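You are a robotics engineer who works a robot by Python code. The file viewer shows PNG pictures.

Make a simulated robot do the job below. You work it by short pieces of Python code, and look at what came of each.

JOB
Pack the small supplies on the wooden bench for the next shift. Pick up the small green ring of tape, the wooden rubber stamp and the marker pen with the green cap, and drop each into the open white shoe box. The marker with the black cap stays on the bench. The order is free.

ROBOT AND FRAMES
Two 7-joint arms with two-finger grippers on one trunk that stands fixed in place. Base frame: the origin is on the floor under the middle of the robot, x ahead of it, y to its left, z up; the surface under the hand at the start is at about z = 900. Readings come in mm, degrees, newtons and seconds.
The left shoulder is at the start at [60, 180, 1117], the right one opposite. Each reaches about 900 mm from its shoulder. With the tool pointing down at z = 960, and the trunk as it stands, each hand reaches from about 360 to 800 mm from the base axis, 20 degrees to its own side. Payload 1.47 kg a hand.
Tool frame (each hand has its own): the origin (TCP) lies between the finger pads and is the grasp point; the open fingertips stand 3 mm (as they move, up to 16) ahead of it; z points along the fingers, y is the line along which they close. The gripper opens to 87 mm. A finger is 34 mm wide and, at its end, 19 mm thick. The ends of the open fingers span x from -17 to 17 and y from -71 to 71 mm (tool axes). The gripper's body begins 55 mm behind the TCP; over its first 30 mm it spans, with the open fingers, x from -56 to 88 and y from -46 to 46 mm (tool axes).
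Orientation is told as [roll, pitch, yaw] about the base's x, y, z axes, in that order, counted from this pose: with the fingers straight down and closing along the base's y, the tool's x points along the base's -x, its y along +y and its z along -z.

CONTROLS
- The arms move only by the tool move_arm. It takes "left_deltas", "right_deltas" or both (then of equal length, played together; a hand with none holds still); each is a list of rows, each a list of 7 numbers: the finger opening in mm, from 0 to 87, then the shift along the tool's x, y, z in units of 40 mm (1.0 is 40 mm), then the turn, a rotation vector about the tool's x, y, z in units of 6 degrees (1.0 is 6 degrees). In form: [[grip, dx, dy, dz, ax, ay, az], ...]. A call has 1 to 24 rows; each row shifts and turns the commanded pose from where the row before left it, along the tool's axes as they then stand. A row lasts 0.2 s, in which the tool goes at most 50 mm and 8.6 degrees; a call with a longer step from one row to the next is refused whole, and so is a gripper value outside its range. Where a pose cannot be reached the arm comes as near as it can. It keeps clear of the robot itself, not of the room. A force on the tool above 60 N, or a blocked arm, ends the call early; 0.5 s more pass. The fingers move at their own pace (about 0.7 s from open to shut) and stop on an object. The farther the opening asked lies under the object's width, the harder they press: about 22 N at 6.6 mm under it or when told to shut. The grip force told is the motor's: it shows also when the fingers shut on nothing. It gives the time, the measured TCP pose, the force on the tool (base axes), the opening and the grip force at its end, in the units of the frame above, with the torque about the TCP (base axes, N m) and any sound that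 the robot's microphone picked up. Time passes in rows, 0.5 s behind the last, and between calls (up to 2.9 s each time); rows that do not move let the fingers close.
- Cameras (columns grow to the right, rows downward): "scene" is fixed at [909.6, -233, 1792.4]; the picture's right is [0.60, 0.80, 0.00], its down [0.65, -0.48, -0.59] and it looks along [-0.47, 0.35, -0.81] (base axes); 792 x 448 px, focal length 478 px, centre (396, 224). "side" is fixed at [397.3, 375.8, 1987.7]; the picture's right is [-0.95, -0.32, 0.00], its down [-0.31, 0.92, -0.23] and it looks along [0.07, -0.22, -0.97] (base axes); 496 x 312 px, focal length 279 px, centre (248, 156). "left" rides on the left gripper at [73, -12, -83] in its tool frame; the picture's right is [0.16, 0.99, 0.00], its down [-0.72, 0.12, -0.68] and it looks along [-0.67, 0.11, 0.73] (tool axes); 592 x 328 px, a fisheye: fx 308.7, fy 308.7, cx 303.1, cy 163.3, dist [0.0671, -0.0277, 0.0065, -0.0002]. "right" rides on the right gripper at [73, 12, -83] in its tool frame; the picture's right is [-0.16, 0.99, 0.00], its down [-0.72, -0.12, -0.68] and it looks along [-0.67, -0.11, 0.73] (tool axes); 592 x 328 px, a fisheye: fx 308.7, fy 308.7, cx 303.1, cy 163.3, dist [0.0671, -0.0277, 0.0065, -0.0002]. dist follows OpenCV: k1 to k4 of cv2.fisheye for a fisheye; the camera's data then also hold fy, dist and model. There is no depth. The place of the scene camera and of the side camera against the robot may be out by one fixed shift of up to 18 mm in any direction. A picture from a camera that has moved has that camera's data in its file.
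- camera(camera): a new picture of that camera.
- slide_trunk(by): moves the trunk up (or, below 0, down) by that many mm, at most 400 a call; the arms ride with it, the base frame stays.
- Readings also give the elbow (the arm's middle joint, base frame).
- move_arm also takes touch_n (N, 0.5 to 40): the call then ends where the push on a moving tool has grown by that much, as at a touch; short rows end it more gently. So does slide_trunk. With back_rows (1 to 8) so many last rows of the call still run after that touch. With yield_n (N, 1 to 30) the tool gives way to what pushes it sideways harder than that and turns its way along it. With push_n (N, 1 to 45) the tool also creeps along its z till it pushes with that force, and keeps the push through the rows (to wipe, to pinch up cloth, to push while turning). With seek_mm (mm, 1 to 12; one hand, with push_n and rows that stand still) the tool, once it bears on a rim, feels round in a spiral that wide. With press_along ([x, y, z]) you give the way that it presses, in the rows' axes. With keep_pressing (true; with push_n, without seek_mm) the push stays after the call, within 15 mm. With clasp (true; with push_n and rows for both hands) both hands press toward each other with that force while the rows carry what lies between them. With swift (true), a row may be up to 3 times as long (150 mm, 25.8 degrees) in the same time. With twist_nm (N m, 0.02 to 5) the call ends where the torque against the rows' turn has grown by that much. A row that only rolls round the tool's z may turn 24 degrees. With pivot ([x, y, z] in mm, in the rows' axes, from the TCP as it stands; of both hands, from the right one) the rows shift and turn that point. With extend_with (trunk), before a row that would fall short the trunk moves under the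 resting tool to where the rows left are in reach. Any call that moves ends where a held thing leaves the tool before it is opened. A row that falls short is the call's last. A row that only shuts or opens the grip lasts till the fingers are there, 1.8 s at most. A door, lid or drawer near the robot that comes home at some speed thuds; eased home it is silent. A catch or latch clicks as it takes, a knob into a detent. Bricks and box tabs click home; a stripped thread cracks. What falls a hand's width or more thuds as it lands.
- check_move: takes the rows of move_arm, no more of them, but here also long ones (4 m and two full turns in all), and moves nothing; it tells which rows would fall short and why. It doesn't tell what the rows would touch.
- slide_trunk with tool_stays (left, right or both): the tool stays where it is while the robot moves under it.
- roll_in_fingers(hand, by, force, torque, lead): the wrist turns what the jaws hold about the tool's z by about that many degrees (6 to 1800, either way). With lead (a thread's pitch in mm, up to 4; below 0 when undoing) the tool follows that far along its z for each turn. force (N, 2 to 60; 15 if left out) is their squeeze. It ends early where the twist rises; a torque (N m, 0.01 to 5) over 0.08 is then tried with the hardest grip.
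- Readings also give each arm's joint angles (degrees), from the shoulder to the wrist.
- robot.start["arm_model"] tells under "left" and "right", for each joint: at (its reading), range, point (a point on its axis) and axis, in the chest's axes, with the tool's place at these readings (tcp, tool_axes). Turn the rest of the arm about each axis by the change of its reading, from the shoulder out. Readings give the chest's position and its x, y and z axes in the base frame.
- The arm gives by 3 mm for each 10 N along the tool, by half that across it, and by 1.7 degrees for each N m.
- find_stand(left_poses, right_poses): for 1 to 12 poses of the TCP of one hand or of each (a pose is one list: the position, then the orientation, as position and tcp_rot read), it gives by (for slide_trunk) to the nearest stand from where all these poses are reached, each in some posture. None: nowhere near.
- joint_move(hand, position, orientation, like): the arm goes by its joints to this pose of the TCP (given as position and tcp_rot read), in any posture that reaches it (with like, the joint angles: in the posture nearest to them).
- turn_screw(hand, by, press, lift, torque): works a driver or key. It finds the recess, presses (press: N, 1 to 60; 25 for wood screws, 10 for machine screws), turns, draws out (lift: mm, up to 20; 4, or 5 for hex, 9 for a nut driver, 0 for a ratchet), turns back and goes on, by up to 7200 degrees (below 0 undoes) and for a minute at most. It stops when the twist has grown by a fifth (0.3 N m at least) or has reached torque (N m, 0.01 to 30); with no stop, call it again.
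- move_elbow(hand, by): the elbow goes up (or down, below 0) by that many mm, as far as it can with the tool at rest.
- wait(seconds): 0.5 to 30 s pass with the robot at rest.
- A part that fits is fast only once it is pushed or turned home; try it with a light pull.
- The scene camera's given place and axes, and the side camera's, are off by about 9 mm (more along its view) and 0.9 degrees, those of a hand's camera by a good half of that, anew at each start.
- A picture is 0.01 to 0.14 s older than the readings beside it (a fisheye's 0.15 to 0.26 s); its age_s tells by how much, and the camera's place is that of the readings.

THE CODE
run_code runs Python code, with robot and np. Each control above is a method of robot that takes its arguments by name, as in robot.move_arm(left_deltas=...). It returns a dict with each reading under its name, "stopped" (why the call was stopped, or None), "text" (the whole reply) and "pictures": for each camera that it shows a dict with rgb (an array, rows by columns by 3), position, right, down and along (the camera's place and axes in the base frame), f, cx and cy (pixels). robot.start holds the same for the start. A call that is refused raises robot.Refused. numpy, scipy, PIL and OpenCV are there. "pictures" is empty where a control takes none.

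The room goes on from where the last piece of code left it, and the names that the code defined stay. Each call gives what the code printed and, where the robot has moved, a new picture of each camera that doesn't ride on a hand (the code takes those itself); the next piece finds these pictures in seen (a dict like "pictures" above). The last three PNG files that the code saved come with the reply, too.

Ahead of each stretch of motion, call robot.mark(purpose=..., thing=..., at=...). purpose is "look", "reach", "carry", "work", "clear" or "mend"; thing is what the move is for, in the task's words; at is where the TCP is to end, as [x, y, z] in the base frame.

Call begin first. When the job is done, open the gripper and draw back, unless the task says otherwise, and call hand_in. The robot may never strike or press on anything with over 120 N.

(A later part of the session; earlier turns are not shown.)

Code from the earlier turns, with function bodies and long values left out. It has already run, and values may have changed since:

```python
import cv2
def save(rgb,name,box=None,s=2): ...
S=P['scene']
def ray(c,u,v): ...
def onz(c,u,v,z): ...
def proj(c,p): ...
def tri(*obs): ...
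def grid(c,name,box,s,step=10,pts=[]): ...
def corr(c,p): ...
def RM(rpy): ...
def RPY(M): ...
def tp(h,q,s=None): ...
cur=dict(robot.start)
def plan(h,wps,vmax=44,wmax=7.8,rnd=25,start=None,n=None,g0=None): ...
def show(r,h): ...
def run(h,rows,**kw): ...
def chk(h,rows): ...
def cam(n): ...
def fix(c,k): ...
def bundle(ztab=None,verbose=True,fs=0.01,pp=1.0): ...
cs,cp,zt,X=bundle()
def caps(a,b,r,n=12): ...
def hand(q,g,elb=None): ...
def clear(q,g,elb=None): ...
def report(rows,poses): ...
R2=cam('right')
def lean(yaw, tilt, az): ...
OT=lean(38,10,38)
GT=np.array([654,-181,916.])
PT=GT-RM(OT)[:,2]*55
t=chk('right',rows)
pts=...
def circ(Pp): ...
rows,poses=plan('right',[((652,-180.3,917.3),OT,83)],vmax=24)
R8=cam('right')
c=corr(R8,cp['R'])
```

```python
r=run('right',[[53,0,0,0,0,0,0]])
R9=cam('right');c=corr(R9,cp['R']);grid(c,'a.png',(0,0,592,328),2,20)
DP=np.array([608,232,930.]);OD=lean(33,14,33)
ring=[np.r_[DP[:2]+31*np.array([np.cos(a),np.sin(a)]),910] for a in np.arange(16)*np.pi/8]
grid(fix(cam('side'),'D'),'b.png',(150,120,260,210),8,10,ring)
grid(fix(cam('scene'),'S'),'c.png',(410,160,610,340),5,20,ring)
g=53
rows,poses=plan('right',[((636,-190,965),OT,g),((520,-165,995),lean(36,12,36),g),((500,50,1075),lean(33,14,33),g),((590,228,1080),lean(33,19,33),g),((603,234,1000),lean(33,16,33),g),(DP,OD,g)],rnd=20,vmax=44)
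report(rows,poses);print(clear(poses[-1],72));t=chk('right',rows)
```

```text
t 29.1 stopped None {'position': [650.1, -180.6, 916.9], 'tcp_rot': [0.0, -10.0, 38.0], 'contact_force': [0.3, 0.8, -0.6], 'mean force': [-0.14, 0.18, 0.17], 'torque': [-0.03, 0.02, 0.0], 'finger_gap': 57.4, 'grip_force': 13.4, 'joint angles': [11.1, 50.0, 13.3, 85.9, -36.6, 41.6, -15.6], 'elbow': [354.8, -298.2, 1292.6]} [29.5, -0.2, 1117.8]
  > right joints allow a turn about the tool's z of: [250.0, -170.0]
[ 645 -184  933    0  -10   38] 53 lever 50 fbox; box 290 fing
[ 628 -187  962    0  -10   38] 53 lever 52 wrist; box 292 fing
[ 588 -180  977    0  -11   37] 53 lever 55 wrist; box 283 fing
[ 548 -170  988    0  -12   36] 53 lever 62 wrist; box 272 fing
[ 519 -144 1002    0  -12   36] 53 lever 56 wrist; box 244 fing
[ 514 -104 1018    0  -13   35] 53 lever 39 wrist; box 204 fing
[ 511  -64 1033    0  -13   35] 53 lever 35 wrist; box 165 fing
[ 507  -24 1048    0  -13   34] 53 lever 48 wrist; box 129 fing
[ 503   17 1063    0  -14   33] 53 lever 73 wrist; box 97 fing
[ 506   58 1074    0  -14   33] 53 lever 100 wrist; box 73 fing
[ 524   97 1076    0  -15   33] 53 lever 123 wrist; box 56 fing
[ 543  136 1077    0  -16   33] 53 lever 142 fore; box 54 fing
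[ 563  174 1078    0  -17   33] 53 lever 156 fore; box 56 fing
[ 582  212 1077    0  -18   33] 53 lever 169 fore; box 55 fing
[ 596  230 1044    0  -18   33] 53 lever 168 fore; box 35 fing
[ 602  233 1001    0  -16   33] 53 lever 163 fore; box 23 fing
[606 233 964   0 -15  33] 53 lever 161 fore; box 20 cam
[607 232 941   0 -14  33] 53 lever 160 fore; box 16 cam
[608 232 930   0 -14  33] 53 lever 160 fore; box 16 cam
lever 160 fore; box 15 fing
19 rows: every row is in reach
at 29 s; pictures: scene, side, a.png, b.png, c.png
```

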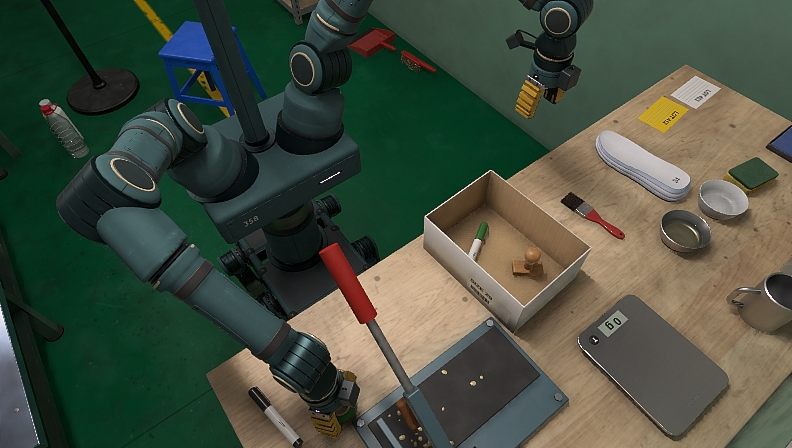

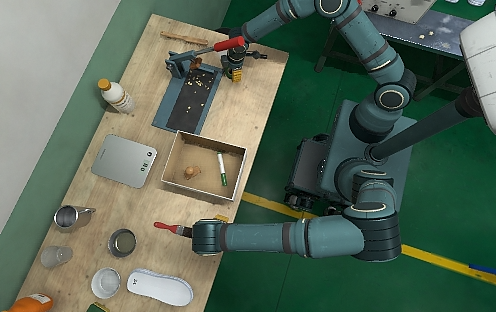

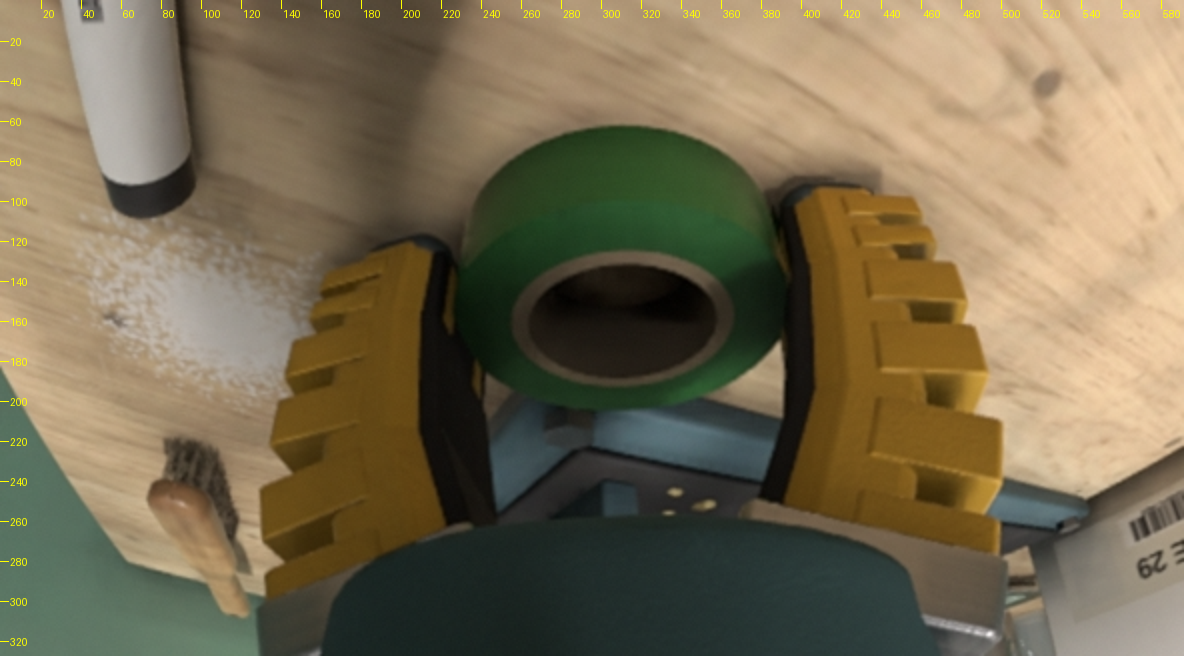

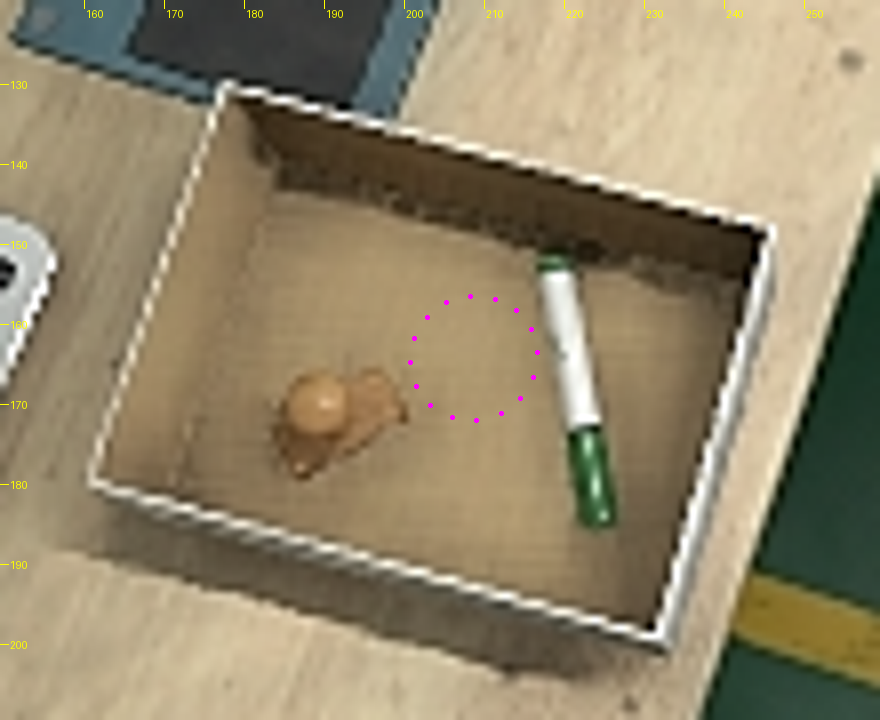

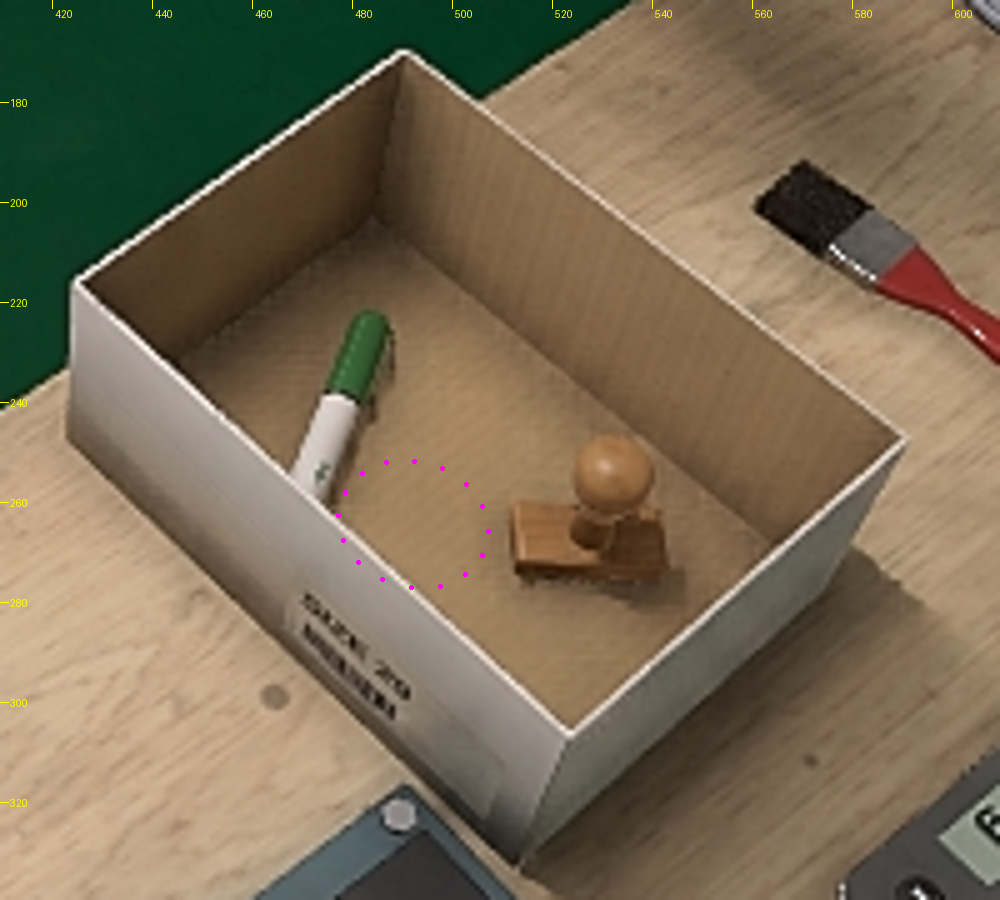

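```python
rows,poses=plan('right',[((636,-190,965),OT,g),((510,-165,995),lean(36,12,36),g),((495,50,1075),lean(33,14,33),g),((590,228,1078),lean(33,19,33),g),((603,234,1000),lean(33,16,33),g),(DP,OD,g)],rnd=20,vmax=44)
t=chk('right',rows)
if 'every row' in t:
    robot.mark(purpose='carry',thing='small green ring of tape',at=[608,232,930])
    r=run('right',rows)
    R10=cam('right');grid(corr(R10,cp['R']),'a.png',(0,0,592,328),2,20)
    grid(fix(cam('scene'),'S'),'b.png',(400,120,660,350),4,20)
    print(clear(np.r_[cur['right_position'],cur['right_tcp_rot']],72))
```

```text
19 rows: every row is in reach
t 33.3 stopped None {'position': [611.5, 231.7, 930.6], 'tcp_rot': [0.1, -14.3, 32.7], 'contact_force': [-0.5, -0.8, -0.1], 'torque': [0.01, 0.02, 0.0], 'finger_gap': 58.1, 'grip_force': 13.0, 'joint angles': [-28.6, 73.4, 13.4, 61.2, -40.2, 49.3, 25.0], 'elbow': [370.8, -34.7, 1242.4]} [29.4, -0.3, 1118.7]
  > right joints allow a turn about the tool's z of: [190.0, -200.0]
lever 159 fore; box 14 fing
at 33 s; pictures: scene, side, a.png, b.png
```

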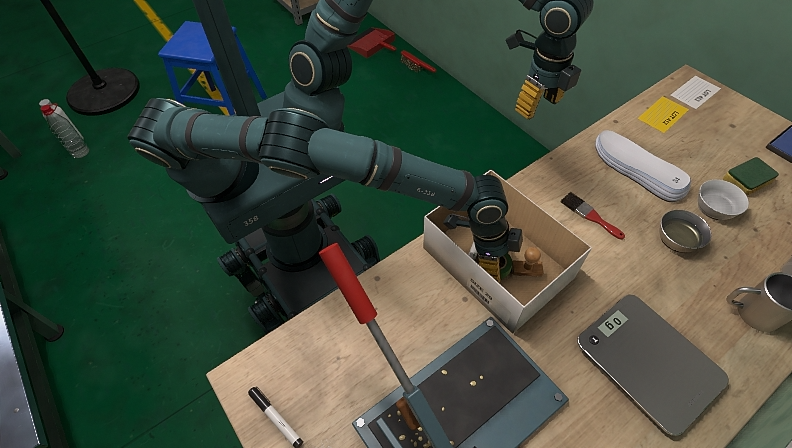

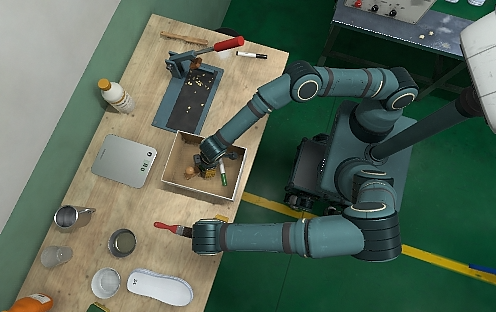

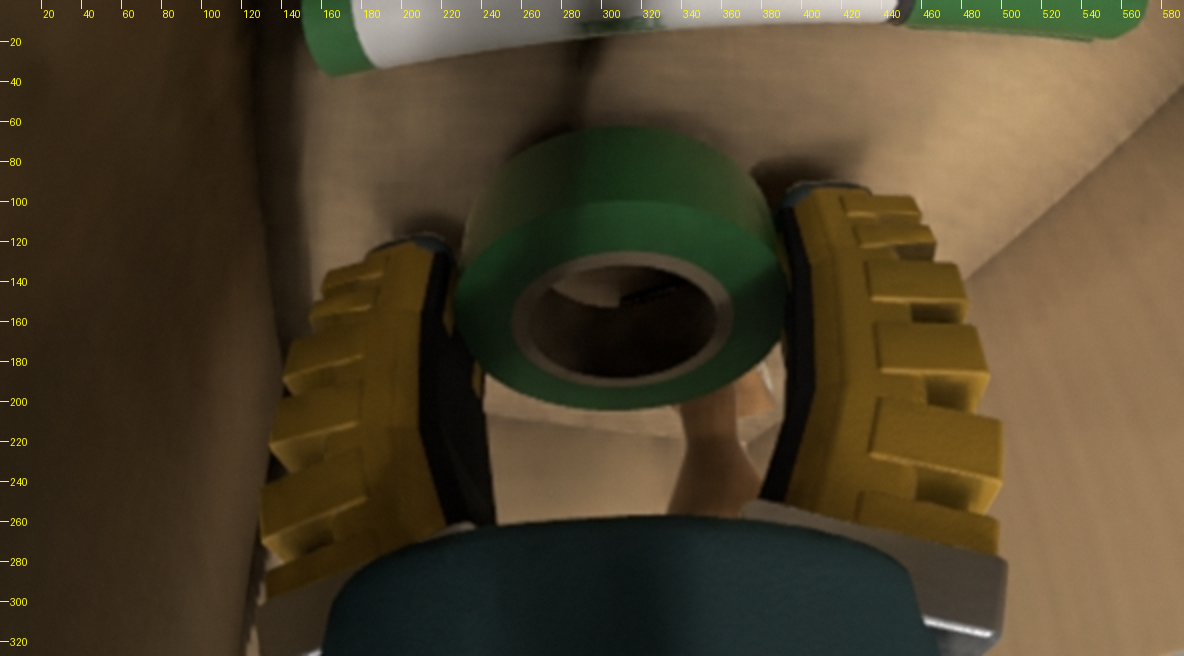

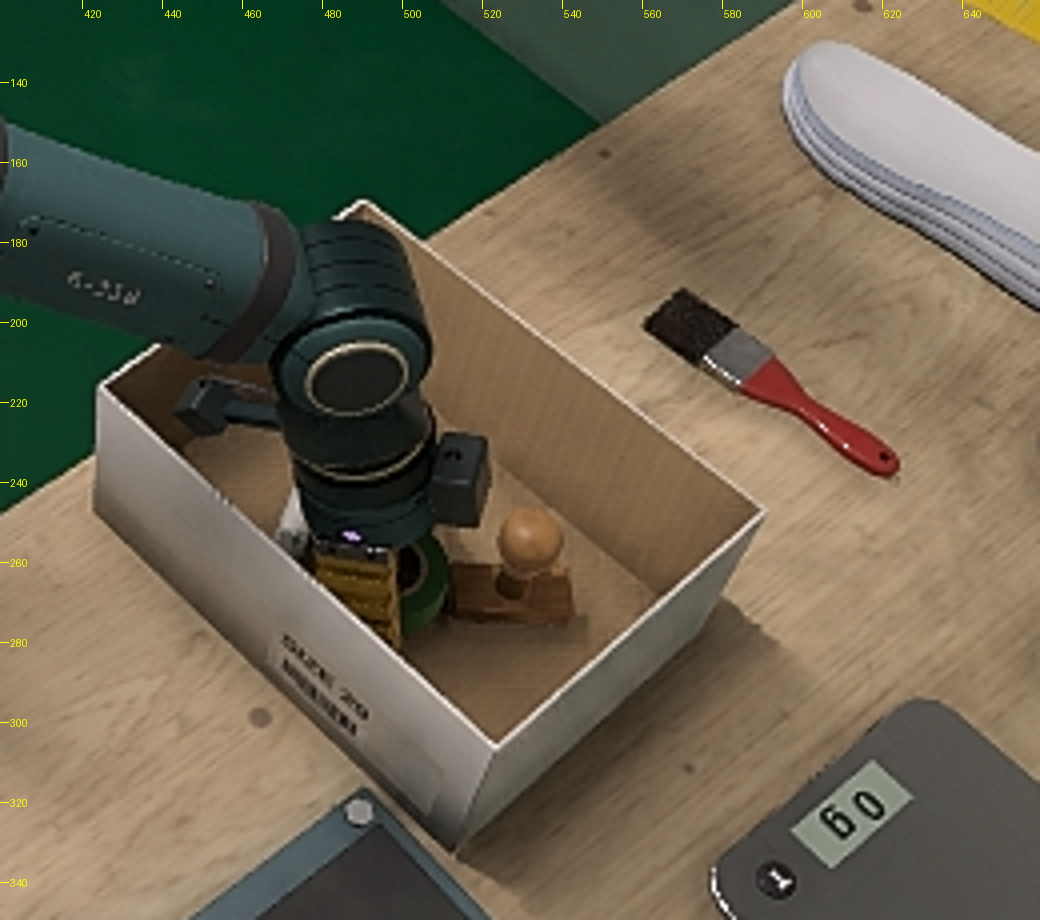

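```python
g=71
rows,poses=plan('right',[((604,234,1000),lean(33,16,33),g),((585,226,1072),lean(33,19,33),g),((470,70,1130),lean(25,8,33),g)],rnd=18,vmax=44,g0=g)
report(rows,poses)
rows=[[g,0,0,0,0,0,0]]+rows
t=chk('right',rows)
if 'every row' in t:
    robot.mark(purpose='clear',thing='small green ring of tape',at=[470,70,1130])
    r=run('right',rows)
    Sf=cam('scene');Df=cam('side')
    grid(fix(Df,'D'),'a.png',(150,120,260,210),8,10)
    grid(fix(Sf,'S'),'b.png',(410,160,610,340),5,20)
    d=np.abs(cv2.GaussianBlur(Sf['rgb'].astype(float),(5,5),0)-cv2.GaussianBlur(S['rgb'].astype(float),(5,5),0)).max(2)
    save(np.clip(d*4,0,255),'c.png',None,1.5)
```

```text
[610 232 948   0 -15  33] 71 lever 159 fore; box 15 fing
[606 233 982   0 -16  33] 71 lever 161 fore; box 16 fing
[ 597  231 1025    0  -17   33] 71 lever 166 fore; box 19 fing
[ 584  222 1065    0  -18   33] 71 lever 172 fore; box 46 fing
[ 560  192 1084    0  -17   31] 71 lever 171 fore; box 62 fing
[ 536  159 1097    0  -14   30] 71 lever 166 fore; box 79 fing
[ 511  125 1109    1  -12   28] 71 lever 160 fore; box 88 fing
[ 490   97 1120    1  -10   26] 71 lever 149 wrist; box 101 fing
[ 476   78 1127    1   -9   25] 71 lever 144 wrist; box 112 fing
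[ 470   70 1130    1   -8   25] 71 lever 142 wrist; box 118 fing
11 rows: every row is in reach
t 36.3 stopped None {'position': [469.2, 68.8, 1130.2], 'tcp_rot': [0.9, -7.8, 25.2], 'contact_force': [0.0, 0.9, 0.3], 'torque': [-0.04, 0.01, -0.02], 'finger_gap': 72.4, 'grip_force': 3.2, 'joint angles': [-23.5, 29.1, 17.6, 103.0, -29.9, 57.9, 31.1], 'elbow': [247.3, -191.4, 1429.6]} [29.4, 0.5, 1115.2]
  > right joints allow a turn about the tool's z of: [200.0, -230.0]
at 36 s; pictures: scene, side, a.png, b.png, c.png
```

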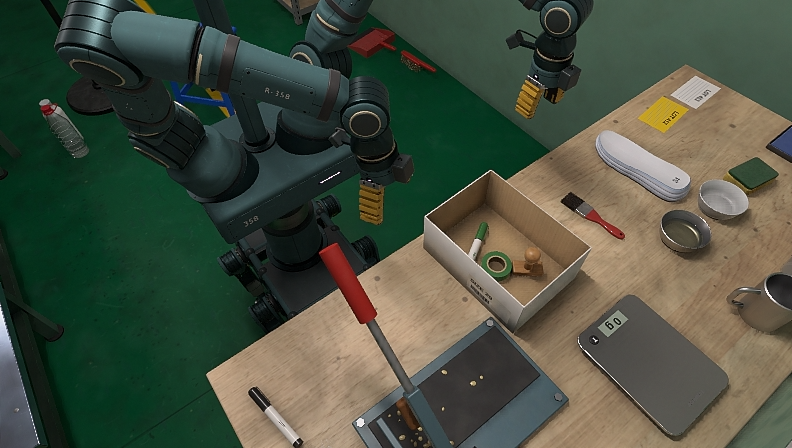

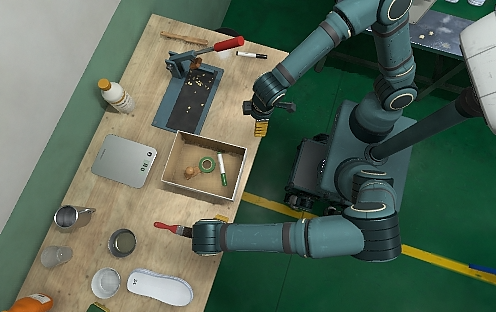

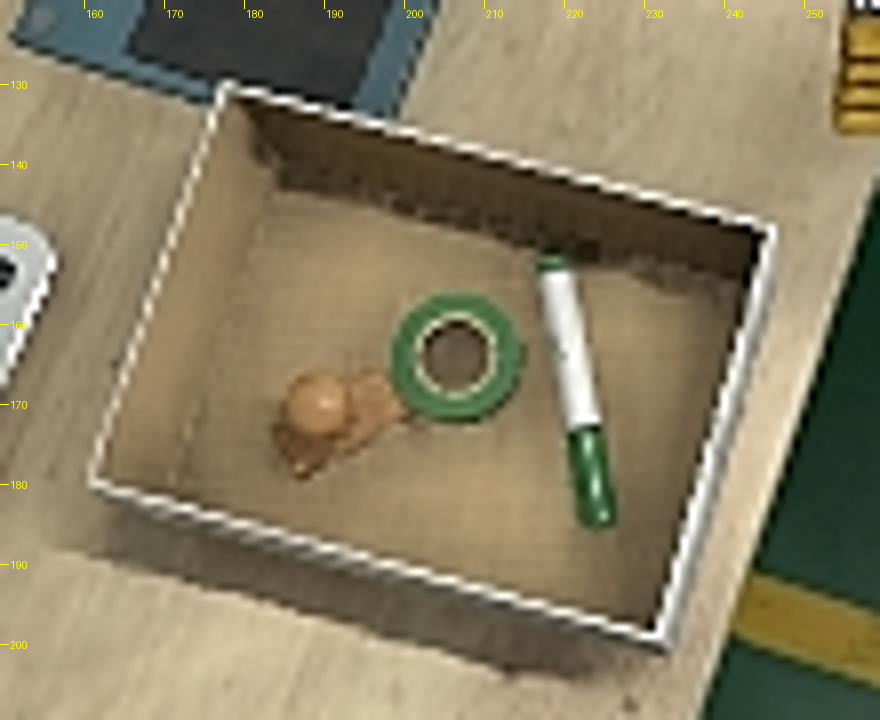

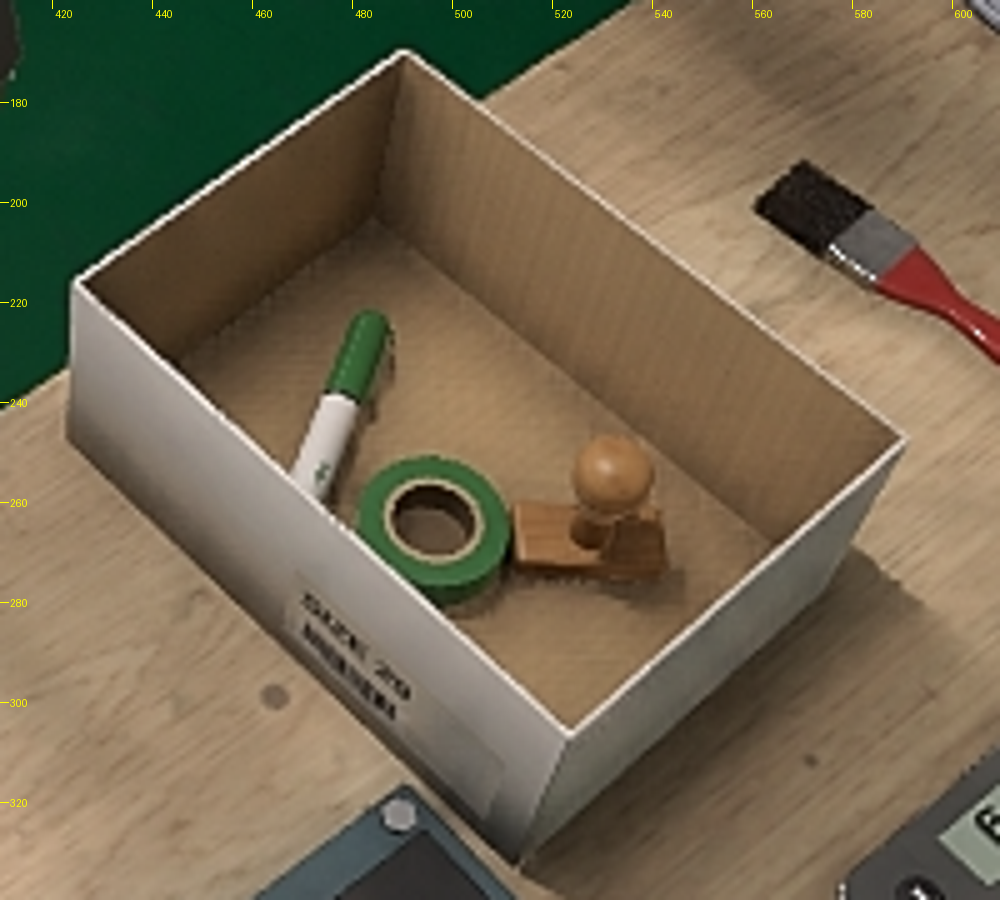

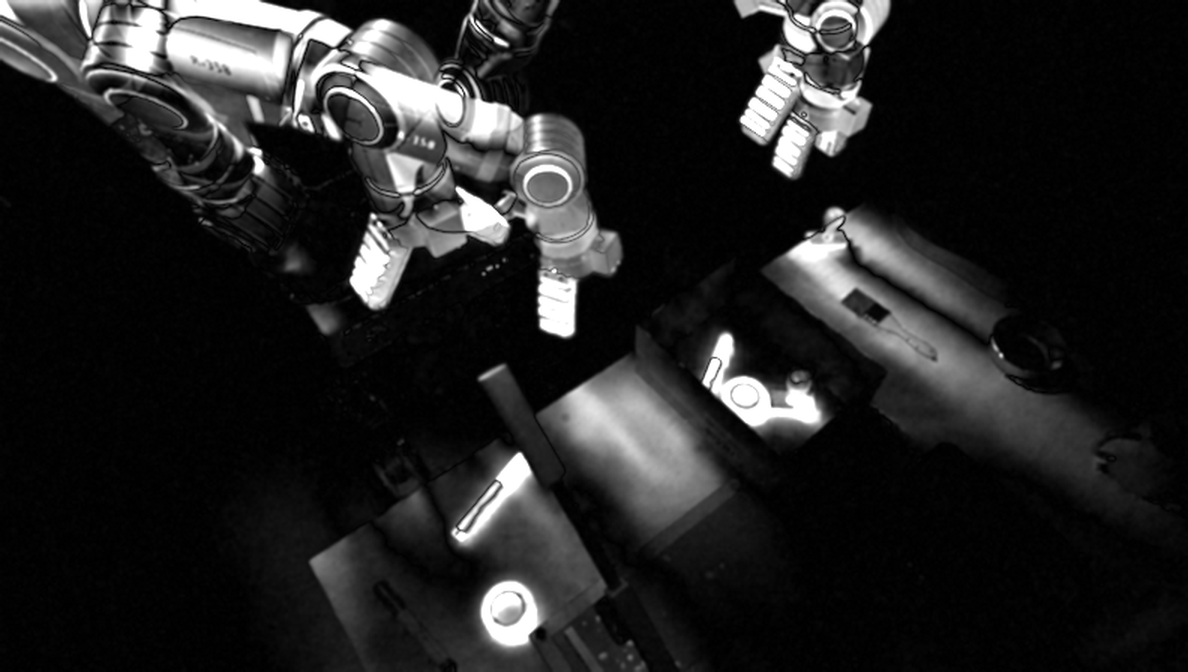

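Request:
hand_in()

```text
Handed in.
```

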